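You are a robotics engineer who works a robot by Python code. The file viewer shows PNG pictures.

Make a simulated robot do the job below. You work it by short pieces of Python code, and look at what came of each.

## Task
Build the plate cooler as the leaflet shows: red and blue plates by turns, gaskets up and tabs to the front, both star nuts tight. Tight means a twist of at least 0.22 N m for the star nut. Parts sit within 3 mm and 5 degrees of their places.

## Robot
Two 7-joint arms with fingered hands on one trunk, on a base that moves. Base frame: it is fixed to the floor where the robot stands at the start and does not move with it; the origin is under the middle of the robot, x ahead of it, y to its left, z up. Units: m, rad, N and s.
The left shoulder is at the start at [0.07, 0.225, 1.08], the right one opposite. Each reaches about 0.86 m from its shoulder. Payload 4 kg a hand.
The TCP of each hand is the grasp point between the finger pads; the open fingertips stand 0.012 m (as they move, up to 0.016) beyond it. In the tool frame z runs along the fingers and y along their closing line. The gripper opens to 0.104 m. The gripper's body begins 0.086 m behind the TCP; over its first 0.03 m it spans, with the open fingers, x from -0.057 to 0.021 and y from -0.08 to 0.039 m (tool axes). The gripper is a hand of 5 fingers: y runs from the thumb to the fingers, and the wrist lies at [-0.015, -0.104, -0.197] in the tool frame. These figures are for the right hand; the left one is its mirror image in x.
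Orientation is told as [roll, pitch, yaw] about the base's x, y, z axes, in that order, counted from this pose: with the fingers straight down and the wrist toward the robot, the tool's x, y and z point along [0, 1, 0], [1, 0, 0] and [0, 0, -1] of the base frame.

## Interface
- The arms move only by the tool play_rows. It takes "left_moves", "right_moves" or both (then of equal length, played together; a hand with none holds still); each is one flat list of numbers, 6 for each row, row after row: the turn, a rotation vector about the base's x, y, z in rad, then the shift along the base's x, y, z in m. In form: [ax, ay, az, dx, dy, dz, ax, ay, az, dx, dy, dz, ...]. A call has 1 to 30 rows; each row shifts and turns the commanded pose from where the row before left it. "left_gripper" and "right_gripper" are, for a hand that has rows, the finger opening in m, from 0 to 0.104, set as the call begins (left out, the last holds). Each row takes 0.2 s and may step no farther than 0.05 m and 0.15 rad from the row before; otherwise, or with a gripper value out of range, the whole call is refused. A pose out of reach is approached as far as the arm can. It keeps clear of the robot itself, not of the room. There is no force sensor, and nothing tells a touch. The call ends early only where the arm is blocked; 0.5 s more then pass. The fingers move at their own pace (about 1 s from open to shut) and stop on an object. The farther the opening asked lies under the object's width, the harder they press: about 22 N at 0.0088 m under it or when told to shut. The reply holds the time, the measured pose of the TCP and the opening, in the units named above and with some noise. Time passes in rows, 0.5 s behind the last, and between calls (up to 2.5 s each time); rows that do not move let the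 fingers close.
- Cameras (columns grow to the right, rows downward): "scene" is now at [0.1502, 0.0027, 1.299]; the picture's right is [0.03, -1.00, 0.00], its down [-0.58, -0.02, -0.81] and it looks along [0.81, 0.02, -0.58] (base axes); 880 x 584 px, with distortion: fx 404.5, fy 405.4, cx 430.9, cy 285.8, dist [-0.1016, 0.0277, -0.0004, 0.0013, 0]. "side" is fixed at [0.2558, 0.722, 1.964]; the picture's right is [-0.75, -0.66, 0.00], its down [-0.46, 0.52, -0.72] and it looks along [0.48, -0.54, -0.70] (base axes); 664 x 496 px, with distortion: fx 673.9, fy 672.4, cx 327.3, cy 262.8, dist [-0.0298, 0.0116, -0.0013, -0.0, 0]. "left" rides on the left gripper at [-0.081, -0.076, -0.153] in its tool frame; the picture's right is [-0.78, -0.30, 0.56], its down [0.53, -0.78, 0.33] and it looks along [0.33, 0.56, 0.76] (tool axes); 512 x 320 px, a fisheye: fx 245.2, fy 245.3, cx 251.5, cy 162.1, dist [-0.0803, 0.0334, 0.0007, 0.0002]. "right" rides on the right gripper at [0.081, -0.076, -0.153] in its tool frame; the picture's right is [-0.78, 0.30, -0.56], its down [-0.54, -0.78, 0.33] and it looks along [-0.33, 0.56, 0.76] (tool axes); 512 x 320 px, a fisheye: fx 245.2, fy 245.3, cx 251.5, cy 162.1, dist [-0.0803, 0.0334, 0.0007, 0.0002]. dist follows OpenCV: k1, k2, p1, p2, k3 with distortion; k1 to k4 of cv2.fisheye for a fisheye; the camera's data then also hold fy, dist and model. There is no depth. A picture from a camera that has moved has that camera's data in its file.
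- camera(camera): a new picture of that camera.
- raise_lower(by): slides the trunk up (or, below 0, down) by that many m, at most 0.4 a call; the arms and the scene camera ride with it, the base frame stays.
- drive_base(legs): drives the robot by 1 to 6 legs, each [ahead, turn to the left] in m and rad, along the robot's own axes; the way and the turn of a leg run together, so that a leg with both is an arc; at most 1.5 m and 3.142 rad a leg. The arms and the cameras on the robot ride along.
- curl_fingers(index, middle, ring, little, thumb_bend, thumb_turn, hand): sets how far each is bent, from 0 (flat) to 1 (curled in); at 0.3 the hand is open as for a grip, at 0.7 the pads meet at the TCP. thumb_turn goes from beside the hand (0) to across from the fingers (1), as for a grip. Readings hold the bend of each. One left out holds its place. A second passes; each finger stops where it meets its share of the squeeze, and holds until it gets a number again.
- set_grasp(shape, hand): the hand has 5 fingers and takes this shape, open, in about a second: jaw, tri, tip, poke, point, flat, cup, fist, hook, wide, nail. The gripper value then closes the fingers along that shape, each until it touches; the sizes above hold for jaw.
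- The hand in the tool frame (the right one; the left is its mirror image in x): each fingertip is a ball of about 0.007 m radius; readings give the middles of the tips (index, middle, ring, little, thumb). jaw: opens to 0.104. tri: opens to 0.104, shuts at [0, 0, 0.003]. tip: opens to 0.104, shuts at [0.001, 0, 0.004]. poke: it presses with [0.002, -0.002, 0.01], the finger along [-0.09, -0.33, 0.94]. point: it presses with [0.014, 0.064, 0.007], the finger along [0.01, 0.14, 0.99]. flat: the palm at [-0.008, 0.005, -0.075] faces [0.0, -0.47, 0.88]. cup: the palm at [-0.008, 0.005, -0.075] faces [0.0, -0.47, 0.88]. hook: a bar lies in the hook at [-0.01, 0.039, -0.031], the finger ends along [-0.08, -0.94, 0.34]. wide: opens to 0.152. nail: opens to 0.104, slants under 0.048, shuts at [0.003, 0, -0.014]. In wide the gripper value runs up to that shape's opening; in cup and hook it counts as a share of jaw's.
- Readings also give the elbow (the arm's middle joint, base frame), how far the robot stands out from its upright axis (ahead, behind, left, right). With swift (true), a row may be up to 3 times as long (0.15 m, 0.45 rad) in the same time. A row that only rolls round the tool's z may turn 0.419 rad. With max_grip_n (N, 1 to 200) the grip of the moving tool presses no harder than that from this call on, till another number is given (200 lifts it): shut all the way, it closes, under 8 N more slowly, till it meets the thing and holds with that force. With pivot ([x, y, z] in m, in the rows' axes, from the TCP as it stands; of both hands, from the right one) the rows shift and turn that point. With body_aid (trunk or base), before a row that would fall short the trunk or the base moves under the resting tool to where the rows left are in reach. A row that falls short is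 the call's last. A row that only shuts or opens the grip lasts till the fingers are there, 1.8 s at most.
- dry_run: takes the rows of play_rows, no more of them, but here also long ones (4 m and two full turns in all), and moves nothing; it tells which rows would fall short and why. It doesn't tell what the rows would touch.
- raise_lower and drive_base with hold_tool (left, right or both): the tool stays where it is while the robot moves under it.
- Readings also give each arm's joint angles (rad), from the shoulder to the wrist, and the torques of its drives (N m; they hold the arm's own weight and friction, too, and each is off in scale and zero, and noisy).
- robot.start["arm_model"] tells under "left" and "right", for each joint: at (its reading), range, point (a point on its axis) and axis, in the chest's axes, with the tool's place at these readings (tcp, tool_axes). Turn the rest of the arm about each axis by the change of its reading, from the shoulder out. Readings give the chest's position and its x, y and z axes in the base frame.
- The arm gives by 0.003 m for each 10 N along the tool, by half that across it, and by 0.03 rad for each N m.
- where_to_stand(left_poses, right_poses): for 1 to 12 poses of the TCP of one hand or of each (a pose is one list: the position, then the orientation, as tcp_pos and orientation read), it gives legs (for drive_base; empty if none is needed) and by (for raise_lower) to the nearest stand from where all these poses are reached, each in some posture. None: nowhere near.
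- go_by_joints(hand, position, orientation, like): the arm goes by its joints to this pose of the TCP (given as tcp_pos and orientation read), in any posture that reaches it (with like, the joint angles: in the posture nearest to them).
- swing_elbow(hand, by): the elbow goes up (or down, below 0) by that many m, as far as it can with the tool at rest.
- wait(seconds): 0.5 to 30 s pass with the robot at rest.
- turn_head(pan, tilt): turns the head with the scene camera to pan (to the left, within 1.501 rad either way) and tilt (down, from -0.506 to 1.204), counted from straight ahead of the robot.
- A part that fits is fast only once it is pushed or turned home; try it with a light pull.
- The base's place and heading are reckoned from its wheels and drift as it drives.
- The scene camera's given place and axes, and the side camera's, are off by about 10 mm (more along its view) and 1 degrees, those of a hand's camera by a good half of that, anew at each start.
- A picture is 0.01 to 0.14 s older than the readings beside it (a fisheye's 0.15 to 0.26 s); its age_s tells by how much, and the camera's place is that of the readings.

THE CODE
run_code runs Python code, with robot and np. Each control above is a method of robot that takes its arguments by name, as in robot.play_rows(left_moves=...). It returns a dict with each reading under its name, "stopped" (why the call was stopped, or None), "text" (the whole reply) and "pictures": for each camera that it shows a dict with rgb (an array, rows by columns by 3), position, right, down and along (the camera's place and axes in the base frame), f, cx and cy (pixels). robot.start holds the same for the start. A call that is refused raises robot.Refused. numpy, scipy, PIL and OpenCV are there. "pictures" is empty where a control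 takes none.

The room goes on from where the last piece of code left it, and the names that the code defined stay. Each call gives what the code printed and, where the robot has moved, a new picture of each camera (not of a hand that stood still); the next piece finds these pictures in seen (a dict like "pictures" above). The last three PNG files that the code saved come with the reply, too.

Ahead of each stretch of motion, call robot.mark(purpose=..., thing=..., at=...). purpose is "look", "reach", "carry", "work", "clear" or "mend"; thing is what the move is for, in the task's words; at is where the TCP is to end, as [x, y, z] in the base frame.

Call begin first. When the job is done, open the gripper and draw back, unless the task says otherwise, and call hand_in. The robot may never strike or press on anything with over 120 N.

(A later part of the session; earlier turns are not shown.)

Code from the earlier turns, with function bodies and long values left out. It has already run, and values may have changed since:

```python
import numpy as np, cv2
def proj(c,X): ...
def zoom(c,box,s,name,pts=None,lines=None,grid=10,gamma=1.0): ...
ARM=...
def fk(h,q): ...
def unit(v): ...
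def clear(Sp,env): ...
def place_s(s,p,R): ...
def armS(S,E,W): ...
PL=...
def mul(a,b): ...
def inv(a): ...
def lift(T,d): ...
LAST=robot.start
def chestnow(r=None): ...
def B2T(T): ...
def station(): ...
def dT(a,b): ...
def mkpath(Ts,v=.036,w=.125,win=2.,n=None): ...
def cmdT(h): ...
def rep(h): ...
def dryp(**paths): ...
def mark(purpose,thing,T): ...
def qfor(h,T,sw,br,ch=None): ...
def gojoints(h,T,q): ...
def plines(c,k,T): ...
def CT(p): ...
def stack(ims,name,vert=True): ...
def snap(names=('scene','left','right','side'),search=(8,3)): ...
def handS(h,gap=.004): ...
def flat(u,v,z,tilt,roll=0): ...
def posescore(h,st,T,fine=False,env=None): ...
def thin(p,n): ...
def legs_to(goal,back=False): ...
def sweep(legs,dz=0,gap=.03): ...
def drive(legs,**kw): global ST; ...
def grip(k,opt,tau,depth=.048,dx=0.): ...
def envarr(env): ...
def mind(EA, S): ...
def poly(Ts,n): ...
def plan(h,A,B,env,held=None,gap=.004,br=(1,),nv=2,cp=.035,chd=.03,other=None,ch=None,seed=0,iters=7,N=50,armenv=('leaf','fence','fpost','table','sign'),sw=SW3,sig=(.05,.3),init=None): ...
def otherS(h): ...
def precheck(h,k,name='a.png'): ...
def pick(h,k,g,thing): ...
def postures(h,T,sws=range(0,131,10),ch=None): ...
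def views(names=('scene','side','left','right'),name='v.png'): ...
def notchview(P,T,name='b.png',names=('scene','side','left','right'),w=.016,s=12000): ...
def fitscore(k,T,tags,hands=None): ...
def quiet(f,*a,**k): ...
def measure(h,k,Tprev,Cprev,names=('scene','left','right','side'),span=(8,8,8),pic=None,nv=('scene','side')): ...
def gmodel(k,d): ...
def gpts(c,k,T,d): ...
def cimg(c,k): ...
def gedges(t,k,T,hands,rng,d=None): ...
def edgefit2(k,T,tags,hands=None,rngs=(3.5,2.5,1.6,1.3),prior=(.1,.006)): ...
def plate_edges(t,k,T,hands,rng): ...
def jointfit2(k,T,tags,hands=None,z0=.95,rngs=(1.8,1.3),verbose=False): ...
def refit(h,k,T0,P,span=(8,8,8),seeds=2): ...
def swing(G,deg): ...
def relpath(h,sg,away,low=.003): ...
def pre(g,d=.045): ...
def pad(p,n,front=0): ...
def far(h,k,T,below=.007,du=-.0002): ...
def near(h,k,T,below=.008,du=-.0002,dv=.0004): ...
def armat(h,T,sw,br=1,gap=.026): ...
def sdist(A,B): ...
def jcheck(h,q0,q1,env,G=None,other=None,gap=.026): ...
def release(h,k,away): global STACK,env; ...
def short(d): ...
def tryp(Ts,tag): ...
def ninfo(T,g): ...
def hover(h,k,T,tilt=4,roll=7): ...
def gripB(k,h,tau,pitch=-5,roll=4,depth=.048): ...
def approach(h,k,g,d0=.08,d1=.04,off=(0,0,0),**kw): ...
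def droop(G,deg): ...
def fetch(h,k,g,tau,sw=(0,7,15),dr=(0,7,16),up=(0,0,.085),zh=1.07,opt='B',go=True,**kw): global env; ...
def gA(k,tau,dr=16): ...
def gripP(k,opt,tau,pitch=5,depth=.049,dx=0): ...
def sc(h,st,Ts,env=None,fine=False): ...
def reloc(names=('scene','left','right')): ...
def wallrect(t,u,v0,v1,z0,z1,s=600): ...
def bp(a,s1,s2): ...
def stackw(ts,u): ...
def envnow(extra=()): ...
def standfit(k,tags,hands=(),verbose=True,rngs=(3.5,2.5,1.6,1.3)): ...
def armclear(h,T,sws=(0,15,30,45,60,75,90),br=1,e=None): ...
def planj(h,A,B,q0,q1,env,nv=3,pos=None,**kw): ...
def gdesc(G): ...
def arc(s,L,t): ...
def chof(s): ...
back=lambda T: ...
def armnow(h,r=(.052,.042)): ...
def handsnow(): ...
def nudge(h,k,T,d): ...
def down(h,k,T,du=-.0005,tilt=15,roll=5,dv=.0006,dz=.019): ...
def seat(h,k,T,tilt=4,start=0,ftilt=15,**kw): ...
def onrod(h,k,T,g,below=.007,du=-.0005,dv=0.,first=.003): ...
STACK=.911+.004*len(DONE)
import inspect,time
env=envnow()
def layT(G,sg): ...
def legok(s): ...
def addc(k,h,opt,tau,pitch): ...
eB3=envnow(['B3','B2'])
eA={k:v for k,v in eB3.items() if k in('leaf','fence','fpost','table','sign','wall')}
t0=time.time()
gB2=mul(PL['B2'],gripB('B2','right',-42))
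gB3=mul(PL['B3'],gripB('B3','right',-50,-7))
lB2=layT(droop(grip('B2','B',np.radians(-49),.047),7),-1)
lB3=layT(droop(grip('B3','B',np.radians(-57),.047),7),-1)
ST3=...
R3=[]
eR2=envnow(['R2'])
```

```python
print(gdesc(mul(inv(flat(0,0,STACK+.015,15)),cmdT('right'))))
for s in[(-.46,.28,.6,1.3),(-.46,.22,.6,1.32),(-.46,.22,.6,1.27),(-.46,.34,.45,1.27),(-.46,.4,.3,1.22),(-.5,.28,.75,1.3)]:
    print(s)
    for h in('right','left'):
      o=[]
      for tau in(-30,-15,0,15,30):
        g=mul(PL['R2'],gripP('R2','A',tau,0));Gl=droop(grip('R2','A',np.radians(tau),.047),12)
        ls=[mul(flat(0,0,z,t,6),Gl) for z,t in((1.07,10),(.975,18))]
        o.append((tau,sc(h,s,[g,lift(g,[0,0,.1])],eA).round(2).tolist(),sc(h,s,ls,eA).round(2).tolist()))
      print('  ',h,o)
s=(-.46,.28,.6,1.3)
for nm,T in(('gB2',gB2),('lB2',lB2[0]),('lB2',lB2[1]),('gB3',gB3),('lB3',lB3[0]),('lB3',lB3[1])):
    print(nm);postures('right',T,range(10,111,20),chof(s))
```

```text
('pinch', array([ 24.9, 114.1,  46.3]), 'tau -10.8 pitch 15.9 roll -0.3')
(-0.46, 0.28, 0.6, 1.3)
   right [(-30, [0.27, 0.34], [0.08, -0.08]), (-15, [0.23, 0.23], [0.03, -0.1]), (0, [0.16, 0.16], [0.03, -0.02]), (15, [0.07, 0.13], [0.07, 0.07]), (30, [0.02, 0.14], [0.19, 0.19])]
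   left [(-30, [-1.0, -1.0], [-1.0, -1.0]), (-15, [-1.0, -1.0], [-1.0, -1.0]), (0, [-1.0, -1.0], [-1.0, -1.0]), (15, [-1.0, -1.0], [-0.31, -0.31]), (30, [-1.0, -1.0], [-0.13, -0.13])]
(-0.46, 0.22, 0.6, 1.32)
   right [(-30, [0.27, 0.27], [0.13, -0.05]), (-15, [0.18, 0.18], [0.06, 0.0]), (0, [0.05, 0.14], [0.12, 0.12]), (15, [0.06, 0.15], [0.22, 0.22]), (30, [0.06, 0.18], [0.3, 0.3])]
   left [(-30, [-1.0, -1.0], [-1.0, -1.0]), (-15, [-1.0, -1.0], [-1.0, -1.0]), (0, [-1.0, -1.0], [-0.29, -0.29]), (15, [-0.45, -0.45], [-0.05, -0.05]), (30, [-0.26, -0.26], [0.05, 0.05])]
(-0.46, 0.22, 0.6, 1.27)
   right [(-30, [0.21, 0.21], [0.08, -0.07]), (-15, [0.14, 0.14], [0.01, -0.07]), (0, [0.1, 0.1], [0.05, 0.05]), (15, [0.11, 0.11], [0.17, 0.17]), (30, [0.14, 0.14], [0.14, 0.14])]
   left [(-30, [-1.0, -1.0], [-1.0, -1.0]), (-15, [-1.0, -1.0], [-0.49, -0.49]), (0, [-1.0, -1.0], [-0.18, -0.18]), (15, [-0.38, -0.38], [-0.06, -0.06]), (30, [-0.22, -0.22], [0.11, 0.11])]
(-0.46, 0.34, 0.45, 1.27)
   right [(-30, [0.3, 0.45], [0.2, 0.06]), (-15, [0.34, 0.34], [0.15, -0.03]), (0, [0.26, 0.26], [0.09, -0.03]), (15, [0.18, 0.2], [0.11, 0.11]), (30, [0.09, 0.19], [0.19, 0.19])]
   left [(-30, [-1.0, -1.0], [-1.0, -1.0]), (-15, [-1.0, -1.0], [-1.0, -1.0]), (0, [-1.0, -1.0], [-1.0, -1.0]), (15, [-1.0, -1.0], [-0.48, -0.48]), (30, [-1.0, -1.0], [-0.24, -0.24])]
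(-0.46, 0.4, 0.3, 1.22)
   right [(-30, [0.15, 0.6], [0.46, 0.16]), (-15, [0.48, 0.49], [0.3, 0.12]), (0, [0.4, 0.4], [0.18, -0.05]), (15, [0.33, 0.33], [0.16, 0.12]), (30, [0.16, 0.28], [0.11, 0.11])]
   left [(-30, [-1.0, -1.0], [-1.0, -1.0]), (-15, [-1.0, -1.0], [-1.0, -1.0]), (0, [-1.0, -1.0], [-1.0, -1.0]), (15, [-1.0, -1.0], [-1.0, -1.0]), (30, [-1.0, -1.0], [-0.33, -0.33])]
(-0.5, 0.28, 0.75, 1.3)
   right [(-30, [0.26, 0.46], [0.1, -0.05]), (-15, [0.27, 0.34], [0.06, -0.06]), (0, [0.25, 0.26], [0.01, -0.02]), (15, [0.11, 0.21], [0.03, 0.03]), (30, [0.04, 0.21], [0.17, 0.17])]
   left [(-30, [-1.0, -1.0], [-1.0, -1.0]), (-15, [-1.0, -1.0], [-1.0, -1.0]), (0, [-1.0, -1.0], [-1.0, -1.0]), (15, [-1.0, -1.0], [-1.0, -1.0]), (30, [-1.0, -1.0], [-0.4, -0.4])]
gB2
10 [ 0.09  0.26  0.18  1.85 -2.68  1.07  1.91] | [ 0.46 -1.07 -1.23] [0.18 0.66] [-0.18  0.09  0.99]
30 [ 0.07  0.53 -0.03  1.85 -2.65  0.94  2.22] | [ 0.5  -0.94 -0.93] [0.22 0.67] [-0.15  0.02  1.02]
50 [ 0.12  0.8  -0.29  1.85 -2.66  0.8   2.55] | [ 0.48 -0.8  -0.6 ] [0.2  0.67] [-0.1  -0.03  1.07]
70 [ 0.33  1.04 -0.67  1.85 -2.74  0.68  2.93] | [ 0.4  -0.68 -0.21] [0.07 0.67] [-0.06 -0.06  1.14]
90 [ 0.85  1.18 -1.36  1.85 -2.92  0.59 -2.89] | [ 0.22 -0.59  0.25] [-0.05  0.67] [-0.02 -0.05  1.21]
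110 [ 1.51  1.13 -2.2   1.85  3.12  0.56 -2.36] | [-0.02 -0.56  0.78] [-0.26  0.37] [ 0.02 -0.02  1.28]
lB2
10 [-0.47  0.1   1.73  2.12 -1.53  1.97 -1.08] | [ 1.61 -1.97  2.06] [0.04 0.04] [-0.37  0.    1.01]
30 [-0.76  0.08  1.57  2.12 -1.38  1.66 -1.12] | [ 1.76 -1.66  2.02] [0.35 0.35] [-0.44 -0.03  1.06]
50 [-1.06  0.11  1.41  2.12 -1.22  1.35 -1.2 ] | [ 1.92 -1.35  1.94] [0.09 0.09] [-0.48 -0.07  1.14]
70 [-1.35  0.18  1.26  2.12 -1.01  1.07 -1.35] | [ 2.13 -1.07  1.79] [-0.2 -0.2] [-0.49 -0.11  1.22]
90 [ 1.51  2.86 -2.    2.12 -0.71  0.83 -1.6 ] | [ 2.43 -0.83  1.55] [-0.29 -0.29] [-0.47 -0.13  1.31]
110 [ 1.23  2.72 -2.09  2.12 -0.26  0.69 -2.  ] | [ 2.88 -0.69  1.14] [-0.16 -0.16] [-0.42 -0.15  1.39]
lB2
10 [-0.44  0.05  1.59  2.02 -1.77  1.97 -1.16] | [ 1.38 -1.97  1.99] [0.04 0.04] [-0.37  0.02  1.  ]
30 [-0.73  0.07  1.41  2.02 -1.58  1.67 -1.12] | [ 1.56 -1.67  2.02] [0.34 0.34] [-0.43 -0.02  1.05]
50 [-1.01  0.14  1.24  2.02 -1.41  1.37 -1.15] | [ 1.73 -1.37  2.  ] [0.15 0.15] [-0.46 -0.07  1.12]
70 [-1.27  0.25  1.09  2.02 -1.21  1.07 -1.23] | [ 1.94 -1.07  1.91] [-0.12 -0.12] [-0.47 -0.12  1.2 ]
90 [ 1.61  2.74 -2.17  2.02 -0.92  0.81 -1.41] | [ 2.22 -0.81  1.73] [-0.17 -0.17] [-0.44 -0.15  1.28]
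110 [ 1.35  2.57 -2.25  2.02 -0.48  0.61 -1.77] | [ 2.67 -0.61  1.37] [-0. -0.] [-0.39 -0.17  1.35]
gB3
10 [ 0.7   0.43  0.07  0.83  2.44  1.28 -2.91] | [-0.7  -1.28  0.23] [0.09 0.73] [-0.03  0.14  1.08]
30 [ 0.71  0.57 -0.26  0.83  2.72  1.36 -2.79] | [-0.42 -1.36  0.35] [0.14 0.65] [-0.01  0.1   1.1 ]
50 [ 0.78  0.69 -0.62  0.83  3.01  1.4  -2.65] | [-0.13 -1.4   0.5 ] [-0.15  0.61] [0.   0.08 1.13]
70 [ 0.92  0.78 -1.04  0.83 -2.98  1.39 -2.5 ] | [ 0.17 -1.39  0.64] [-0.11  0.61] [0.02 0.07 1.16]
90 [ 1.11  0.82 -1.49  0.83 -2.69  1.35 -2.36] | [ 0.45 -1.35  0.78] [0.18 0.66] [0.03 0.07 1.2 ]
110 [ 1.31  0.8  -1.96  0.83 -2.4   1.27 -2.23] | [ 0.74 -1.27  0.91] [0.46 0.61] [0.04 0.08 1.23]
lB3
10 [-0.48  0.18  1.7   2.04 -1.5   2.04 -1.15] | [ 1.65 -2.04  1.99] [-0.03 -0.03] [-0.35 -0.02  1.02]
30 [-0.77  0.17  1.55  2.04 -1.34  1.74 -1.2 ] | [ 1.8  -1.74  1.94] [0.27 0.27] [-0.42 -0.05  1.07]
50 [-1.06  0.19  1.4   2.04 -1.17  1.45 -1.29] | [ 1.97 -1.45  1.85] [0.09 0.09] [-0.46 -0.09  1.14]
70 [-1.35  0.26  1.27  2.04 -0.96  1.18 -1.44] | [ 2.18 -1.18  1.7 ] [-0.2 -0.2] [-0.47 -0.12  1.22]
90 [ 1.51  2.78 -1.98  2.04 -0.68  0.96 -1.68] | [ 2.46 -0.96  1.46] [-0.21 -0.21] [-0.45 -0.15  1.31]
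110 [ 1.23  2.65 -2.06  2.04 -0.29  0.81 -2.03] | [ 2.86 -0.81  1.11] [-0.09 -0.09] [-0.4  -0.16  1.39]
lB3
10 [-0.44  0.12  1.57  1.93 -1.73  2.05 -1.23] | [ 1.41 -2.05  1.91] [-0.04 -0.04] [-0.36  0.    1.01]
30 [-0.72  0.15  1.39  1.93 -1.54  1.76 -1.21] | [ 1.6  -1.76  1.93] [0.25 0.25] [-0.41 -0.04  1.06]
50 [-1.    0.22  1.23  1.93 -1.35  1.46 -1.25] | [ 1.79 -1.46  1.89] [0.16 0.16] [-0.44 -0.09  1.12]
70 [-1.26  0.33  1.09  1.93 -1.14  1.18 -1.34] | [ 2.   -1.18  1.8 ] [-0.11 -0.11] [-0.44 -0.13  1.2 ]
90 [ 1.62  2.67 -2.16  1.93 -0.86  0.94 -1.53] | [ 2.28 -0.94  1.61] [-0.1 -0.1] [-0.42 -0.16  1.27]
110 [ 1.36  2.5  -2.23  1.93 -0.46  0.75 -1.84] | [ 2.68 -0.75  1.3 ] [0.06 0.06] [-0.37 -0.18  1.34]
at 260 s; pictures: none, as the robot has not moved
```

```python
t0=time.time()
def sc4(h,st,Ts,env=None,fine=False):
    M=np.min([posescore(h,st,T,fine,env) for T in Ts],0);return np.sort(np.minimum(M,.6),-1)[:,-4:].mean(-1)
gR2={t:mul(PL['R2'],gripP('R2','A',t,0)) for t in(-15,0,15)}
lR2={t:[mul(flat(0,0,z,tt,6),droop(grip('R2','A',np.radians(t),.047),12)) for z,tt in((1.07,10),(.975,18))] for t in(-15,0,15)}
for u,v in((-.46,.22),(-.46,.3),(-.46,.38),(-.5,.3),(-.5,.38),(-.46,.46)):
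  for z in(1.24,1.32):
    print((u,v,z),'B3 grasp',[(th,sc4('right',(u,v,th,z),[gB3]).round(2).tolist()) for th in(.3,.45,.6,.75)])
    for th in(-.15,0,.15,.3):
        s=(u,v,th,z);print('    ',th,'lB3',sc4('right',s,lB3).round(2),'gB2',sc4('right',s,[gB2]).round(2),'lB2',sc4('right',s,lB2).round(2),'R2',[(t,sc4('right',s,[gR2[t]]).round(2).tolist(),sc4('right',s,lR2[t]).round(2).tolist()) for t in(0,)])
print(time.time()-t0)
```

```text
(-0.46, 0.22, 1.24) B3 grasp [(0.3, [-1.0, -1.0]), (0.45, [0.2, 0.25]), (0.6, [0.21, 0.53]), (0.75, [0.21, 0.49])]
     -0.15 lB3 [0.3 0.3] gB2 [0.32 0.34] lB2 [0.2 0.2] R2 [(0, [0.39, 0.6], [0.26, 0.26])]
     0 lB3 [0.22 0.22] gB2 [0.3  0.57] lB2 [0.12 0.12] R2 [(0, [0.37, 0.58], [0.19, 0.19])]
     0.15 lB3 [0.17 0.17] gB2 [0.23 0.6 ] lB2 [0.08 0.08] R2 [(0, [0.35, 0.45], [0.14, 0.14])]
     0.3 lB3 [0.15 0.15] gB2 [0.18 0.6 ] lB2 [0.06 0.06] R2 [(0, [0.32, 0.34], [0.1, 0.1])]
(-0.46, 0.22, 1.32) B3 grasp [(0.3, [-1.0, -1.0]), (0.45, [-1.0, -1.0]), (0.6, [0.24, 0.27]), (0.75, [0.22, 0.55])]
     -0.15 lB3 [0.38 0.38] gB2 [0.27 0.28] lB2 [0.29 0.29] R2 [(0, [0.25, 0.6], [0.51, 0.51])]
     0 lB3 [0.31 0.31] gB2 [0.27 0.51] lB2 [0.22 0.22] R2 [(0, [0.21, 0.6], [0.45, 0.45])]
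     0.15 lB3 [0.26 0.26] gB2 [0.17 0.6 ] lB2 [0.18 0.18] R2 [(0, [0.17, 0.57], [0.41, 0.41])]
     0.3 lB3 [0.25 0.25] gB2 [0.12 0.6 ] lB2 [0.16 0.16] R2 [(0, [0.13, 0.47], [0.37, 0.37])]
(-0.46, 0.3, 1.24) B3 grasp [(0.3, [0.09, 0.09]), (0.45, [0.18, 0.45]), (0.6, [0.19, 0.59]), (0.75, [0.18, 0.58])]
     -0.15 lB3 [0.49 0.49] gB2 [0.5  0.56] lB2 [0.39 0.39] R2 [(0, [0.46, 0.6], [0.26, 0.26])]
     0 lB3 [0.43 0.42] gB2 [0.41 0.6 ] lB2 [0.33 0.33] R2 [(0, [0.44, 0.57], [0.2, 0.2])]
     0.15 lB3 [0.4  0.38] gB2 [0.35 0.6 ] lB2 [0.3 0.3] R2 [(0, [0.41, 0.45], [0.16, 0.16])]
     0.3 lB3 [0.25 0.24] gB2 [0.31 0.6 ] lB2 [0.24 0.24] R2 [(0, [0.35, 0.35], [0.14, 0.11])]
(-0.46, 0.3, 1.32) B3 grasp [(0.3, [-1.0, -1.0]), (0.45, [0.12, 0.12]), (0.6, [0.19, 0.42]), (0.75, [0.17, 0.6])]
     -0.15 lB3 [0.57 0.57] gB2 [0.47 0.5 ] lB2 [0.47 0.47] R2 [(0, [0.31, 0.6], [0.52, 0.51])]
     0 lB3 [0.49 0.49] gB2 [0.38 0.6 ] lB2 [0.41 0.41] R2 [(0, [0.27, 0.6], [0.46, 0.46])]
     0.15 lB3 [0.39 0.38] gB2 [0.3 0.6] lB2 [0.36 0.36] R2 [(0, [0.22, 0.57], [0.43, 0.43])]
     0.3 lB3 [0.33 0.31] gB2 [0.25 0.6 ] lB2 [0.33 0.32] R2 [(0, [0.18, 0.48], [0.29, 0.28])]
(-0.46, 0.38, 1.24) B3 grasp [(0.3, [0.13, 0.19]), (0.45, [0.17, 0.52]), (0.6, [0.17, 0.6]), (0.75, [0.16, 0.6])]
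     -0.15 lB3 [0.59 0.54] gB2 [0.59 0.6 ] lB2 [0.58 0.55] R2 [(0, [0.56, 0.6], [0.34, 0.34])]
     0 lB3 [0.53 0.42] gB2 [0.56 0.6 ] lB2 [0.53 0.44] R2 [(0, [0.54, 0.6], [0.29, 0.29])]
     0.15 lB3 [0.43 0.39] gB2 [0.51 0.6 ] lB2 [0.38 0.36] R2 [(0, [0.49, 0.51], [0.26, 0.09])]
     0.3 lB3 [0.24 0.23] gB2 [0.48 0.6 ] lB2 [0.22 0.21] R2 [(0, [0.43, 0.43], [0.16, -0.04])]
(-0.46, 0.38, 1.32) B3 grasp [(0.3, [-1.0, -1.0]), (0.45, [0.17, 0.19]), (0.6, [0.15, 0.45]), (0.75, [0.13, 0.6])]
     -0.15 lB3 [0.6 0.6] gB2 [0.6 0.6] lB2 [0.6 0.6] R2 [(0, [0.42, 0.6], [0.58, 0.38])]
     0 lB3 [0.48 0.48] gB2 [0.56 0.6 ] lB2 [0.49 0.49] R2 [(0, [0.37, 0.6], [0.54, 0.36])]
     0.15 lB3 [0.36 0.36] gB2 [0.48 0.6 ] lB2 [0.39 0.37] R2 [(0, [0.33, 0.6], [0.39, 0.29])]
     0.3 lB3 [0.32 0.29] gB2 [0.44 0.6 ] lB2 [0.31 0.29] R2 [(0, [0.32, 0.55], [0.24, 0.07])]
(-0.5, 0.3, 1.24) B3 grasp [(0.3, [-1.0, -1.0]), (0.45, [-1.0, -1.0]), (0.6, [0.18, 0.3]), (0.75, [0.2, 0.55])]
     -0.15 lB3 [0.6 0.6] gB2 [0.46 0.46] lB2 [0.49 0.49] R2 [(0, [0.51, 0.6], [0.35, 0.35])]
     0 lB3 [0.53 0.52] gB2 [0.54 0.6 ] lB2 [0.42 0.42] R2 [(0, [0.49, 0.6], [0.28, 0.28])]
     0.15 lB3 [0.47 0.42] gB2 [0.44 0.6 ] lB2 [0.38 0.38] R2 [(0, [0.47, 0.6], [0.23, 0.23])]
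     0.3 lB3 [0.34 0.33] gB2 [0.4 0.6] lB2 [0.31 0.31] R2 [(0, [0.42, 0.49], [0.19, 0.19])]
(-0.5, 0.3, 1.32) B3 grasp [(0.3, [-1.0, -1.0]), (0.45, [-1.0, -1.0]), (0.6, [-1.0, -1.0]), (0.75, [0.2, 0.22])]
     -0.15 lB3 [0.6 0.6] gB2 [0.38 0.38] lB2 [0.57 0.57] R2 [(0, [0.38, 0.6], [0.6, 0.56])]
     0 lB3 [0.6  0.59] gB2 [0.56 0.6 ] lB2 [0.5 0.5] R2 [(0, [0.34, 0.6], [0.53, 0.52])]
     0.15 lB3 [0.46 0.46] gB2 [0.43 0.6 ] lB2 [0.44 0.44] R2 [(0, [0.3, 0.6], [0.48, 0.47])]
     0.3 lB3 [0.37 0.35] gB2 [0.36 0.6 ] lB2 [0.39 0.37] R2 [(0, [0.26, 0.6], [0.4, 0.38])]
(-0.5, 0.38, 1.24) B3 grasp [(0.3, [-1.0, -1.0]), (0.45, [0.06, 0.06]), (0.6, [0.18, 0.33]), (0.75, [0.19, 0.53])]
     -0.15 lB3 [0.59 0.57] gB2 [0.6 0.6] lB2 [0.6 0.6] R2 [(0, [0.57, 0.6], [0.42, 0.42])]
     0 lB3 [0.54 0.5 ] gB2 [0.6 0.6] lB2 [0.57 0.5 ] R2 [(0, [0.58, 0.6], [0.36, 0.36])]
     0.15 lB3 [0.49 0.4 ] gB2 [0.58 0.6 ] lB2 [0.5  0.44] R2 [(0, [0.54, 0.6], [0.32, 0.22])]
     0.3 lB3 [0.34 0.31] gB2 [0.57 0.6 ] lB2 [0.3  0.29] R2 [(0, [0.56, 0.57], [0.26, 0.04])]
(-0.5, 0.38, 1.32) B3 grasp [(0.3, [-1.0, -1.0]), (0.45, [-1.0, -1.0]), (0.6, [-1.0, -1.0]), (0.75, [0.16, 0.21])]
     -0.15 lB3 [0.6  0.59] gB2 [0.57 0.57] lB2 [0.6 0.6] R2 [(0, [0.49, 0.6], [0.6, 0.38])]
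     0 lB3 [0.59 0.56] gB2 [0.6 0.6] lB2 [0.56 0.56] R2 [(0, [0.45, 0.6], [0.6, 0.37])]
     0.15 lB3 [0.41 0.41] gB2 [0.6 0.6] lB2 [0.44 0.44] R2 [(0, [0.41, 0.6], [0.51, 0.34])]
     0.3 lB3 [0.34 0.33] gB2 [0.56 0.6 ] lB2 [0.37 0.35] R2 [(0, [0.38, 0.6], [0.34, 0.17])]
(-0.46, 0.46, 1.24) B3 grasp [(0.3, [0.11, 0.17]), (0.45, [0.16, 0.46]), (0.6, [0.16, 0.6]), (0.75, [0.16, 0.6])]
     -0.15 lB3 [0.58 0.49] gB2 [0.6 0.6] lB2 [0.59 0.54] R2 [(0, [0.49, 0.6], [0.48, 0.23])]
     0 lB3 [0.49 0.39] gB2 [0.6 0.6] lB2 [0.54 0.43] R2 [(0, [0.48, 0.6], [0.44, 0.12])]
     0.15 lB3 [0.5 0.4] gB2 [0.6 0.6] lB2 [0.43 0.38] R2 [(0, [0.5, 0.6], [0.38, 0.05])]
     0.3 lB3 [0.31 0.27] gB2 [0.6 0.6] lB2 [0.24 0.22] R2 [(0, [0.44, 0.57], [0.25, 0.03])]
(-0.46, 0.46, 1.32) B3 grasp [(0.3, [-1.0, -1.0]), (0.45, [0.13, 0.14]), (0.6, [0.13, 0.35]), (0.75, [0.1, 0.5])]
     -0.15 lB3 [0.6  0.54] gB2 [0.6 0.6] lB2 [0.6  0.58] R2 [(0, [0.49, 0.6], [0.6, 0.14])]
     0 lB3 [0.49 0.46] gB2 [0.6 0.6] lB2 [0.48 0.48] R2 [(0, [0.5, 0.6], [0.57, 0.11])]
     0.15 lB3 [0.37 0.37] gB2 [0.6 0.6] lB2 [0.37 0.37] R2 [(0, [0.49, 0.6], [0.45, 0.08])]
     0.3 lB3 [0.3  0.29] gB2 [0.6 0.6] lB2 [0.32 0.29] R2 [(0, [0.32, 0.6], [0.31, 0.03])]
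1.8392019271850586
at 260 s; pictures: none, as the robot has not moved
```

```python
P=quiet(snap,('side',));cS=CT(P['side']);print(cS['position'])
goal=(-.462,.32,.66)
L=legs_to(goal);print(L,sweep(L))
print(env['nbr'],env['postL'],env['pp'])
# where legs appear
pts=[(-.145,.308,z) for z in(0,.2,.4,.6,.8)]+[(-.145,.45,z) for z in(0,.2,.4,.6,.8)]
Ps=quiet(snap,('scene',));c=CT(Ps['scene'])
zoom(c,(0,250,440,584),2,'a.png',pts=proj(c,pts),grid=50)
zoom(cS,(100,330,664,496),2,'b.png',pts=proj(cS,pts),grid=50)
```

```text
[-0.6887  0.6359  1.9636]
[[0.0, 1.0269020017325166], [0.5261672377675525, 0.0], [0.0, -1.0528921278383145]] ((np.float64(0.061084243170264146), 'tabB'), array([-0.462,  0.32 ,  0.66 ,  1.305]))
(array([0.09, 0.81, 0.88]), array([[1., 0., 0.],
       [0., 1., 0.],
       [0., 0., 1.]]), array([0.21, 0.39, 0.04])) (array([0.5325, 0.37  , 1.    ]), array([[1., 0., 0.],
       [0., 1., 0.],
       [0., 0., 1.]]), array([0.0175, 0.07  , 0.2   ])) (array([0.3775, 0.211 , 0.86  ]), array([[1., 0., 0.],
       [0., 1., 0.],
       [0., 0., 1.]]), array([0.1155, 0.039 , 0.02  ]))
at 260 s; pictures: a.png, b.png
```

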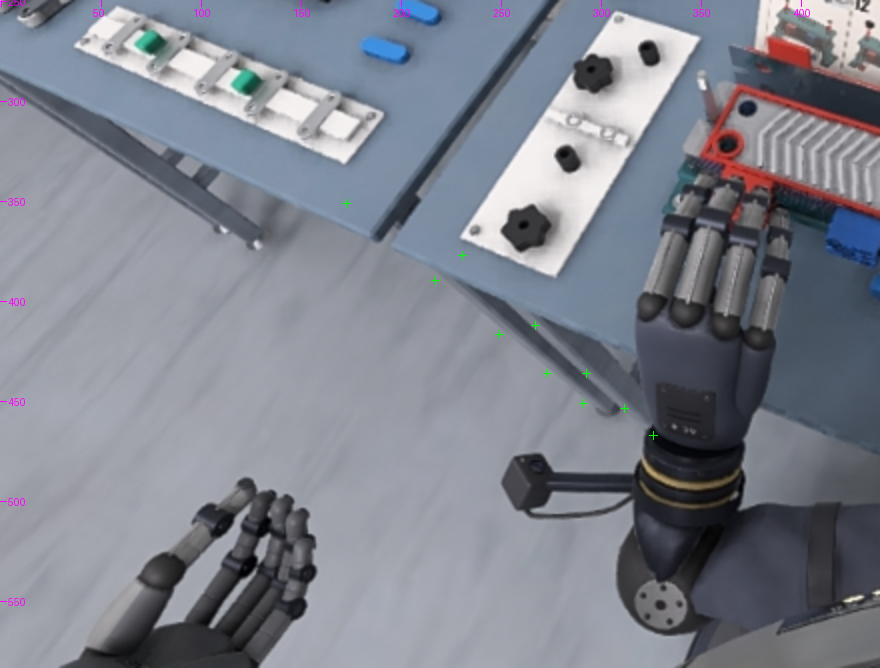

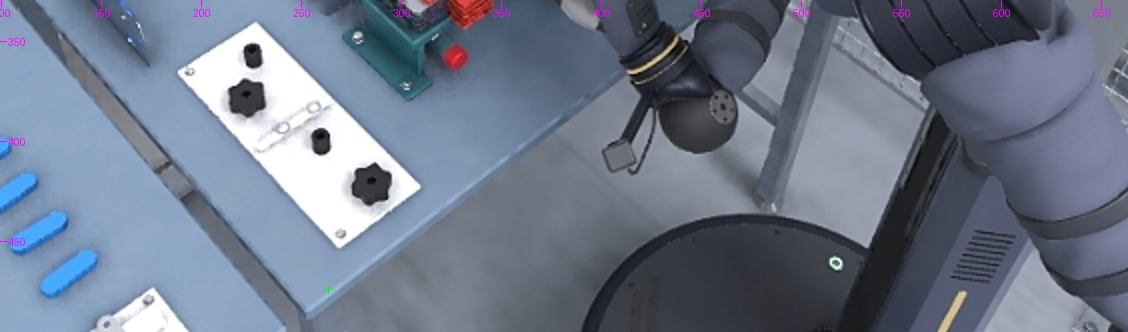

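```python
mark('reach','blue plate',pre(gB3,.08))
r=drive([[0.,1.027],[.526,0.],[0.,-1.053]]);print(r['stopped'],r['text'][:200])
print(station())
P=reloc(('scene',));PS=P
views()
```

```text
None time_s: 268.7
left_tcp_pos: [0.5002, 0.8425, 0.9033]
left_orientation: [0.701, 1.426, -2.471]
left_finger_gap: 0.0101
left_shape: jaw
left_bend: [0.65, 0.65, 0.66, 0.66, 0.66, 1.0]
left_fingertips: [[
(np.float64(-0.4830608344686396), np.float64(0.3265760678298555), np.float64(0.673350126371041), np.float64(1.3051930439061348))
base shift 34 [ 0.0015  0.0018 -0.0038  0.0058 -0.0072  0.0009]
S88 34 marks; shift [ 0.0015  0.0018 -0.      0.     -0.      0.0009]
station [-0.4769  0.3209  0.6693  1.3053] [ 0.0055 -0.0029 -0.0011] [array([ 0.0008,  0.0008,  0.    ,  0.    , -0.    , -0.    ])]
at 269 s; pictures: scene, right, left, side, v.png
```

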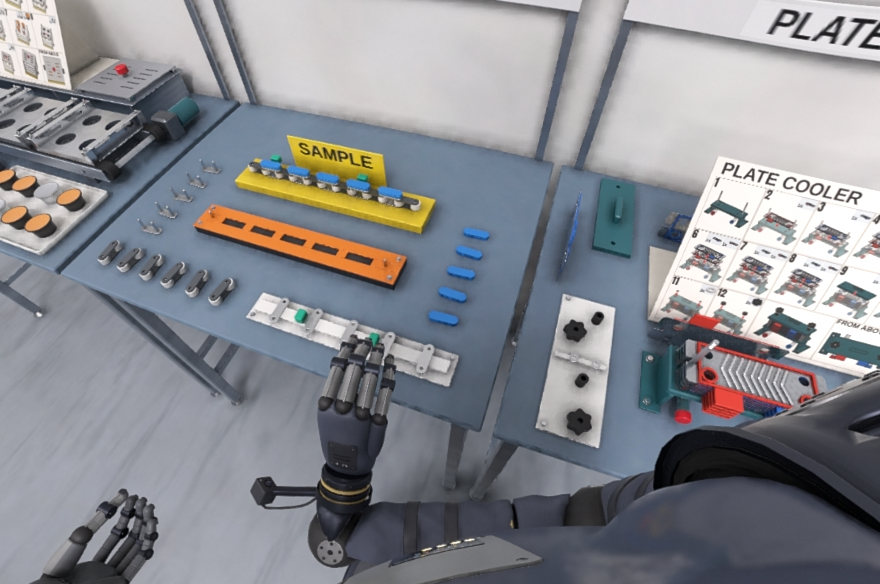

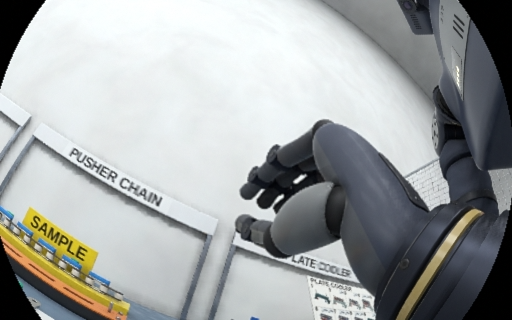

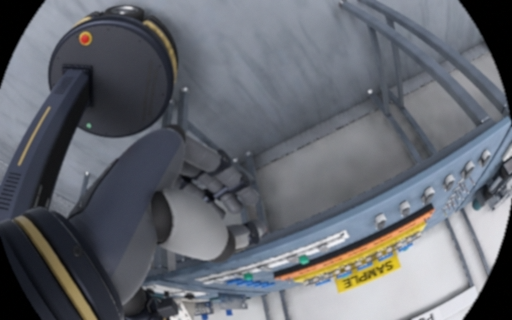

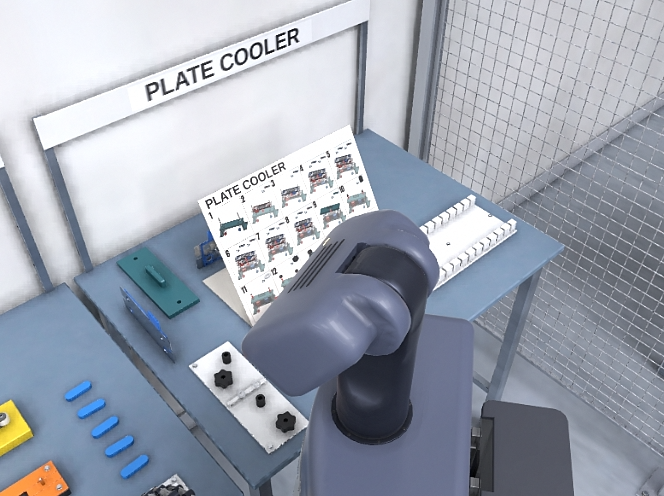

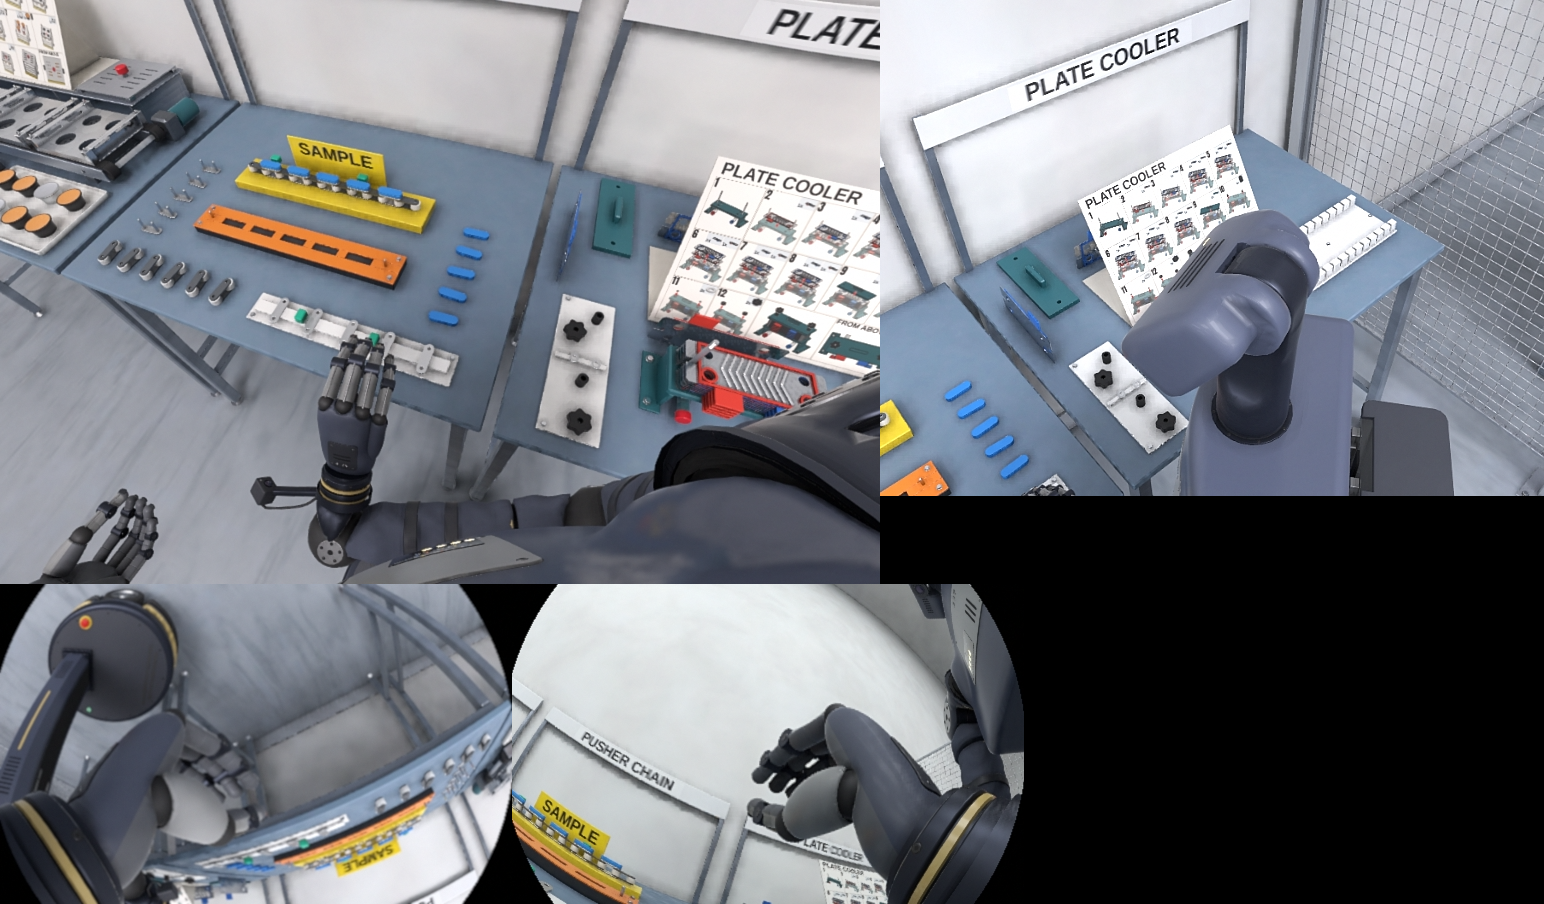

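```python
PA=quiet(snap,('scene','side'));print(PA)
Tn=standfit('B3',list(PA.values()));Tn2=standfit('B2',list(PA.values()));Tn3=standfit('R2',list(PA.values()))
ims=[]
for t in PA.values():
    c=CT(t);u=proj(c,[.356,.1,.89])[0].astype(int)
    ims.append(zoom(c,(u[0]-35,u[1]-35,u[0]+35,u[1]+35),10,None,lines=[plines(c,'B3',(Tn[0]+Tn[1][:,2]*.0015,Tn[1]))],gamma=.7))
stack(ims,'a.png',False)
postures('right',gB3,range(10,111,20))
print(dryp(right=[cmdT('right'),pre(gB3,.1),gB3]))
```

```text
{'scene': 'S89', 'side': 'D89'}
B3 [0.3523 0.0123 0.882 ] 178.6 tab [0.3519 0.0573 0.9435] [('S89', 285, np.float64(0.2)), ('D89', 285, np.float64(0.17))]
B2 [0.2607 0.3058 0.882 ] -91.5 tab [0.2156 0.3055 0.9435] [('S89', 122, np.float64(0.3)), ('D89', 124, np.float64(0.34))]
R2 [0.0864 0.0245 0.882 ] 0.4 tab [0.0876 0.0695 0.9435] [('S89', 126, np.float64(0.19)), ('D89', 126, np.float64(0.35))]
10 [ 0.64  0.55  0.17  0.8   2.49  1.19 -2.94] | [-0.66 -1.19  0.2 ] [0.06 0.82] [-0.03  0.16  1.09]
30 [ 0.64  0.68 -0.15  0.8   2.76  1.26 -2.81] | [-0.38 -1.26  0.33] [0.1  0.75] [-0.02  0.13  1.11]
50 [ 0.69  0.81 -0.51  0.8   3.04  1.29 -2.67] | [-0.1  -1.29  0.47] [-0.18  0.71] [-0.01  0.11  1.14]
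70 [ 0.83  0.9  -0.94  0.8  -2.96  1.29 -2.53] | [ 0.18 -1.29  0.62] [-0.1   0.72] [0.   0.1  1.17]
90 [ 1.03  0.95 -1.42  0.8  -2.68  1.24 -2.39] | [ 0.46 -1.24  0.75] [0.18 0.76] [0.02 0.1  1.2 ]
110 [ 1.25  0.94 -1.93  0.8  -2.41  1.16 -2.26] | [ 0.74 -1.16  0.88] [0.46 0.64] [0.03 0.11 1.23]
every row is in reach
at 269 s; pictures: scene, side, a.png
```

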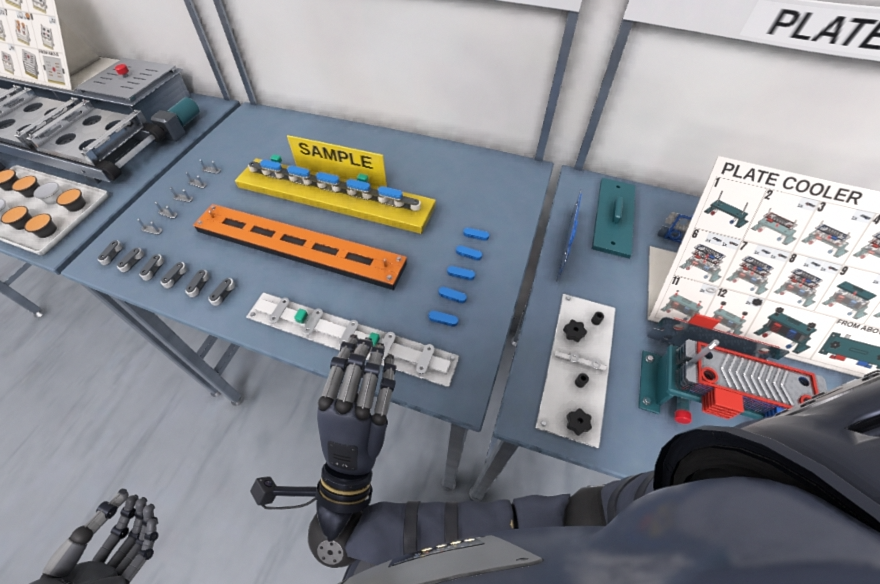

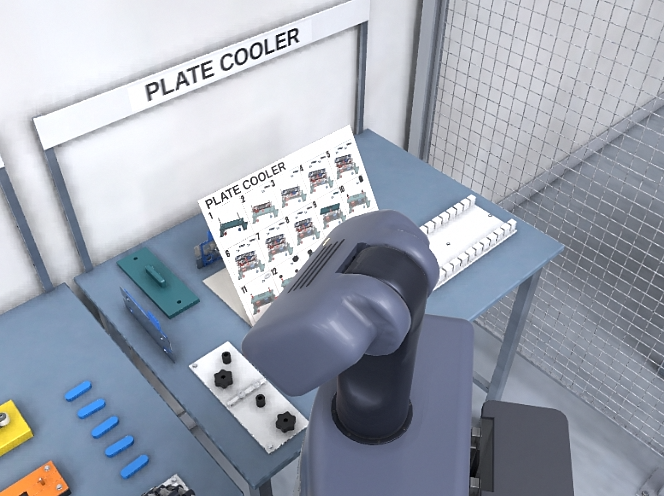

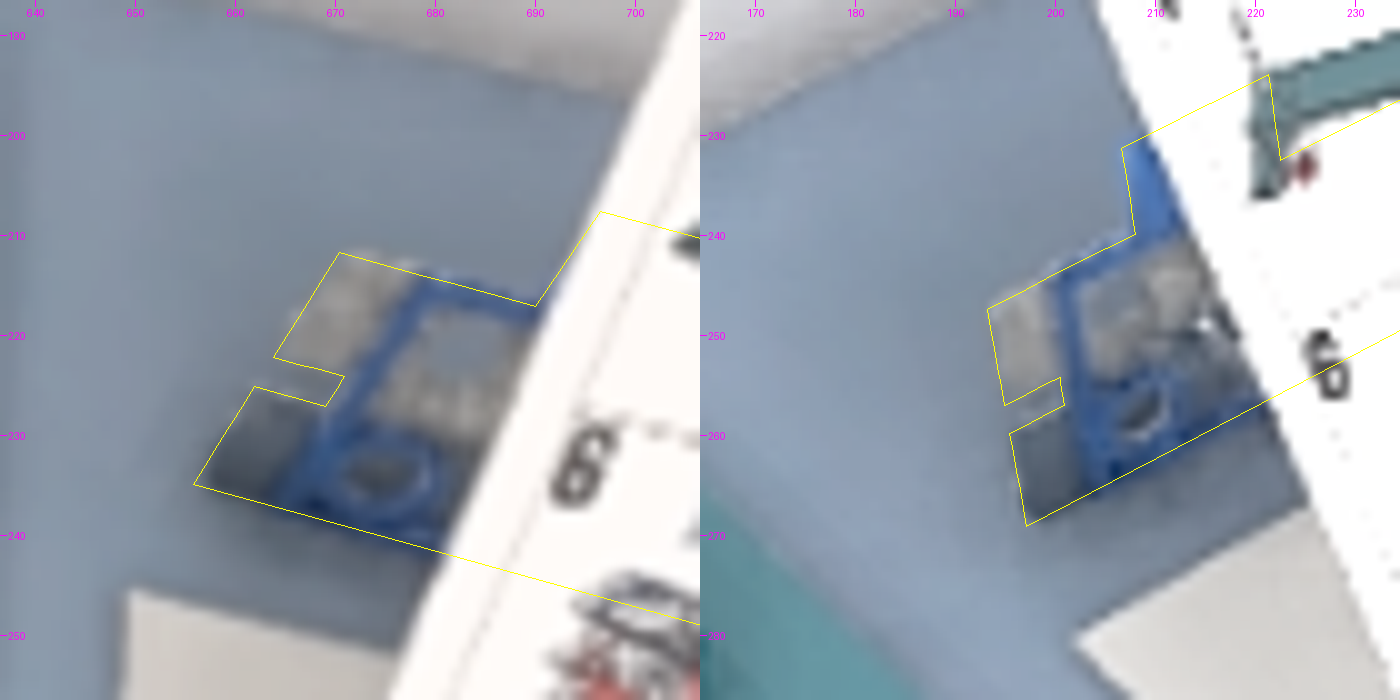

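```python
PL['B3']=Tn;env=envnow();gB3=mul(PL['B3'],gripB('B3','right',-50,-7))
q0=np.array(LAST['right_joint angles'])
for d,off in((.08,(0,0,0)),(.08,(0,.01,.01)),(.06,(0,0,0))):
  T=lift(pre(gB3,d),off)
  for sw in(30,50,70):
    q1,m=qfor('right',T,sw,1);print(d,off,sw,q1.round(2),round(m,2),jcheck('right',q0,q1,env))
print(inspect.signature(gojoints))
print(armclear('right',gB3))
```

```text
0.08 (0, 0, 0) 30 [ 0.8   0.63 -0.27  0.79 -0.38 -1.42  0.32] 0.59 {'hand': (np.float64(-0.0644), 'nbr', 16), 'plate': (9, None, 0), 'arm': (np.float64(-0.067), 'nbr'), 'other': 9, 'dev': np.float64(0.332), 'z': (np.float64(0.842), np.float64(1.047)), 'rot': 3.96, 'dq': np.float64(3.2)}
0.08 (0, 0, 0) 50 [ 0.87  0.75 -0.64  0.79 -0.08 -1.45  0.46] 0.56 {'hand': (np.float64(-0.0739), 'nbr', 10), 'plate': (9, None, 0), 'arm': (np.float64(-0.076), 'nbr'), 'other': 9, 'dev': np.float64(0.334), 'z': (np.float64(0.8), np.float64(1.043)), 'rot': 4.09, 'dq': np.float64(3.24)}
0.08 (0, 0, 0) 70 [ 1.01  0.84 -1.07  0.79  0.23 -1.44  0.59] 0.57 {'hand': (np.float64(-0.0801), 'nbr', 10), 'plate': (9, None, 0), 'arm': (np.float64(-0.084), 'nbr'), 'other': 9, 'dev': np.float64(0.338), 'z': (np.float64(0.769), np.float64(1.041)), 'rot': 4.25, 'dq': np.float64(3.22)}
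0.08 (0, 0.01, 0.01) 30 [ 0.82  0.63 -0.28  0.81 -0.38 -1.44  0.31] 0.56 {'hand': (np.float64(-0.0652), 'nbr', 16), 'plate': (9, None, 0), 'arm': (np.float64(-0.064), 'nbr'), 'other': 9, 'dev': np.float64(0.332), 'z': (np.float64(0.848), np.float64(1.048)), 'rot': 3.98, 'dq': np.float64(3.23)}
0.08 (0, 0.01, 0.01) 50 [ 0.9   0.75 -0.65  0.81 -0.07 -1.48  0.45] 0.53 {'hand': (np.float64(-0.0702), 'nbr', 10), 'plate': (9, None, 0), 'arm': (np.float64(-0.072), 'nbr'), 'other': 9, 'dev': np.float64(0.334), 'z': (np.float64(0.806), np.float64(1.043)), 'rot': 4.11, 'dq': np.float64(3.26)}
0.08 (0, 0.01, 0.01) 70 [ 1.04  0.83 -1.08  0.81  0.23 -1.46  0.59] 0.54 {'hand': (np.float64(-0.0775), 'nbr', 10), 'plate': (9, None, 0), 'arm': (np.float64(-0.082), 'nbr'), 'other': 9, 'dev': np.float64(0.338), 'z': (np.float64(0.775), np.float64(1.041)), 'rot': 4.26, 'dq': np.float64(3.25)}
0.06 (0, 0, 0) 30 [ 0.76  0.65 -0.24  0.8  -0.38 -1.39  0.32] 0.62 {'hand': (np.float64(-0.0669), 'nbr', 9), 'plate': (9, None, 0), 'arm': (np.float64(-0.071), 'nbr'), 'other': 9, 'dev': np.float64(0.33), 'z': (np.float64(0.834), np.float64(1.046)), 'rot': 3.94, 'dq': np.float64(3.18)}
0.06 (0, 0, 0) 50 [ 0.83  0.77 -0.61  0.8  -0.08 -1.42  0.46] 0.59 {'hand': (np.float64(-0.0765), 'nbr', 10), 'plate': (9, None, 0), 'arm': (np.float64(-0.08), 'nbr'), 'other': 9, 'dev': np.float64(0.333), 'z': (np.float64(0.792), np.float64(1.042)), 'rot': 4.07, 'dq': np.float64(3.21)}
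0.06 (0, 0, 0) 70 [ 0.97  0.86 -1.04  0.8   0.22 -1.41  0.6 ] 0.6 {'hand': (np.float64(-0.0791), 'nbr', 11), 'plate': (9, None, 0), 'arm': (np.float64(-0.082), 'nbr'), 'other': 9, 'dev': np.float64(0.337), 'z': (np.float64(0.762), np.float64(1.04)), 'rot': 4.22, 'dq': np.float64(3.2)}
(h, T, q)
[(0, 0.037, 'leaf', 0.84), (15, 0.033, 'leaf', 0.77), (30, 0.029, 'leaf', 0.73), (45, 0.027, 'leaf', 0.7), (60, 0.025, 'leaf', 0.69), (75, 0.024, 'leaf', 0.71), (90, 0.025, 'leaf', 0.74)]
at 269 s; pictures: none, as the robot has not moved
```

```python
t0=time.time()
def jvia(h,q0,qg,env,q6max=-.45,n=1500,seed=0,gap=.026,mind=.04,other=None):
    rng=np.random.default_rng(seed);ch=B2T(chestnow());lo,hi=np.array(ARM[h]['rng']).T
    def tcp(q):
        p,R,Pj,_=fk(h,q);return ch[0]+ch[1]@p,ch[1]@R,[ch[0]+ch[1]@Pj[i] for i in(1,3,5)]
    def cost(q1):
        if (q1<lo+.2).any() or (q1>hi-.2).any() or q1[5]*np.sign(qg[5])<abs(q6max): return 1e3
        A=[tcp(q0+(q1-q0)*t) for t in np.linspace(0,1,9)];B=[tcp(q1+(qg-q1)*t) for t in np.linspace(0,1,7)[1:]]
        X=np.array([a[0] for a in A]);a,b=X[0],X[-1];t=np.clip((X-a)@(b-a)/((b-a)@(b-a)+1e-9),0,1);dev=np.linalg.norm(X-a-t[:,None]*(b-a),axis=1).max();sink=min(a[2],b[2])-X[:,2].min()
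        al=A+B;L=sum(np.linalg.norm(x[0]-y[0]) for x,y in zip(al[:-1],al[1:]));rot=sum(dT(x[:2],y[:2])[1] for x,y in zip(al[:-1],al[1:]))
        Sp=np.concatenate([np.r_[place_s(HS,x[0],x[1]),armS(*x[2])] for x in al[1:-1]]);c=clear(Sp,env)[0]
        if other is not None: c=min(c,sdist(Sp[::2],other))
        return L*3+rot*.4+.25*(np.linalg.norm(q1-q0)+np.linalg.norm(qg-q1))+60*max(0,mind-c)+30*max(0,dev-.17)+30*max(0,sink-.035)
    HS=handS(h,gap);mu=q0+(qg-q0)*.7;sd=np.full(7,.5)
    for it in range(10):
        Q=mu+sd*rng.standard_normal((n//10,7));c=np.array([cost(q) for q in Q]);j=np.argsort(c)[:max(6,n//80)];mu=Q[j].mean(0);sd=.7*Q[j].std(0)+.3*sd*.8
    q=Q[j[0]];return q,c[j[0]],tcp(q)[:2]
Tg=pre(gB3,.08);qg,_=qfor('right',Tg,45,1)
q1,c,T1=jvia('right',q0,qg,env);print(q1.round(2),c,T1,time.time()-t0)
print(jcheck('right',q0,q1,env));print(jcheck('right',q1,qg,env))
```

```text
[ 0.51  0.51 -0.32  1.87  0.56 -0.8  -0.22] 5.876215479693636 (array([0.1541, 0.5878, 1.1301]), array([[-0.8534,  0.1299,  0.5048],
       [ 0.3969,  0.7896,  0.4678],
       [-0.3379,  0.5996, -0.7254]])) 31.316730737686157
{'hand': (np.float64(0.0425), 'nbr', 10), 'plate': (9, None, 0), 'arm': (np.float64(0.037), 'nbr'), 'other': 9, 'dev': np.float64(0.138), 'z': (np.float64(1.04), np.float64(1.13)), 'rot': 1.88, 'dq': np.float64(2.59)}
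{'hand': (np.float64(0.0405), 'B2', 17), 'plate': (9, None, 0), 'arm': (np.float64(0.041), 'rodL'), 'other': 9, 'dev': np.float64(0.109), 'z': (np.float64(0.967), np.float64(1.13)), 'rot': 1.87, 'dq': np.float64(1.08)}
at 269 s; pictures: none, as the robot has not moved
```

```python
st=station();ch1=chof(st);st2=(st[0],st[1],-.1,st[3]);ch2=chof(st2)
def Ryz(y,z):
    z=unit(np.array(z,float));y=np.array(y,float);y=unit(y-z*(y@z));return np.c_[np.cross(y,z),y,z]
TL2=(np.array([-.09,.46,1.07]),Ryz([.15,-1,0],[.3,0,-1]));TL=mul(ch1,mul(inv(ch2),TL2));print(TL)
postures('left',TL,range(0,91,15));qL0=np.array(LAST['left_joint angles']);print(qL0,cmdT('left'))
for br in(0,1):
    q,m=qfor('left',TL,25,br);print(br,jcheck('left',qL0,q,env))
```

```text
(array([-0.2957,  0.69  ,  1.07  ]), array([[ 0.5822,  0.7864,  0.2064],
       [ 0.7617, -0.6163,  0.1999],
       [ 0.2844,  0.0409, -0.9578]]))
0 [ 0.2   0.1   0.19  2.49 -2.24  2.13  2.24] | [ 0.91 -2.13 -0.9 ] [-0.12 -0.12] [-0.52  0.62  0.99]
15 [ 0.16  0.34  0.09  2.49 -2.1   1.92  2.4 ] | [ 1.04 -1.92 -0.74] [0.03 0.03] [-0.58  0.67  1.  ]
30 [ 0.15  0.58 -0.01  2.49 -2.01  1.69  2.52] | [ 1.13 -1.69 -0.62] [0.03 0.03] [-0.63  0.72  1.04]
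45 [ 0.17  0.82 -0.12  2.49 -1.94  1.46  2.62] | [ 1.2  -1.46 -0.52] [0.03 0.03] [-0.66  0.76  1.09]
60 [ 0.26  1.05 -0.3   2.49 -1.9   1.22  2.71] | [ 1.24 -1.22 -0.43] [0.03 0.03] [-0.69  0.8   1.15]
75 [ 0.54  1.27 -0.66  2.49 -1.87  0.98  2.8 ] | [ 1.27 -0.98 -0.34] [0.03 0.03] [-0.7   0.83  1.22]
90 [ 1.47  1.38 -1.67  2.49 -1.87  0.74  2.9 ] | [ 1.27 -0.74 -0.24] [0.03 0.03] [-0.7   0.84  1.29]
[-0.773  0.33   0.583  2.04  -1.768  1.072 -1.077] (array([-0.4535,  0.794 ,  0.8987]), array([[ 0.1141, -0.0994,  0.9885],
       [-0.9891, -0.1046,  0.1037],
       [ 0.0931, -0.9895, -0.1103]]))
0 {'hand': (np.float64(0.1733), 'table', 11), 'plate': (9, None, 0), 'arm': (np.float64(0.365), 'nbr'), 'other': 9, 'dev': np.float64(0.06), 'z': (np.float64(0.899), np.float64(1.07)), 'rot': 2.42, 'dq': np.float64(3.56)}
1 {'hand': (np.float64(0.1882), 'nbr', 21), 'plate': (9, None, 0), 'arm': (np.float64(0.365), 'nbr'), 'other': 9, 'dev': np.float64(0.288), 'z': (np.float64(0.899), np.float64(1.17)), 'rot': 3.97, 'dq': np.float64(2.87)}
at 269 s; pictures: none, as the robot has not moved
```

```python
TL=lift(cmdT('left'),[.02,0,.19]);pl=mkpath([cmdT('left'),TL]);print(dryp(left=pl));postures('left',TL,range(0,61,15))
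mark('reach','blue plate',pre(gB3,.08))
r=gojoints('right',T1,q1);print(np.round(LAST['right_joint angles'],2));rep('right')
```

```text
every row is in reach
0 [-0.2   0.16  1.05  2.46 -1.82  2.02 -0.63] | [ 1.32 -2.02  2.51] [-0.01 -0.01] [-0.65  0.56  0.99]
15 [-0.41  0.29  0.99  2.46 -1.74  1.77 -0.57] | [ 1.4  -1.77  2.57] [0.05 0.05] [-0.72  0.56  1.01]
30 [-0.62  0.42  0.96  2.46 -1.67  1.52 -0.54] | [ 1.48 -1.52  2.6 ] [0.05 0.05] [-0.78  0.56  1.06]
45 [-0.84  0.56  0.95  2.46 -1.6   1.27 -0.52] | [ 1.54 -1.27  2.62] [0.05 0.05] [-0.83  0.57  1.12]
60 [ 2.06  2.45 -2.15  2.46 -1.53  1.01 -0.53] | [ 1.61 -1.01  2.62] [0.05 0.05] [-0.87  0.59  1.18]
right at [0.1545 0.5878 1.1299] err mm [ 0.3 -0.1 -0.2] rot [ 0.003 -0.001 -0.003] gap 0.0122 q [0.77, 0.836, -0.798, 1.874, 0.398, -0.607, 0.358] elb [0.   0.11 1.15] t 272.4
[ 0.77  0.84 -0.8   1.87  0.4  -0.61  0.36]
right at [0.1545 0.5878 1.1299] err mm [ 0.3 -0.1 -0.2] rot [ 0.003 -0.001 -0.003] gap 0.0122 q [0.77, 0.836, -0.798, 1.874, 0.398, -0.607, 0.358] elb [0.   0.11 1.15] t 272.4
at 272 s; pictures: scene, right, side
```

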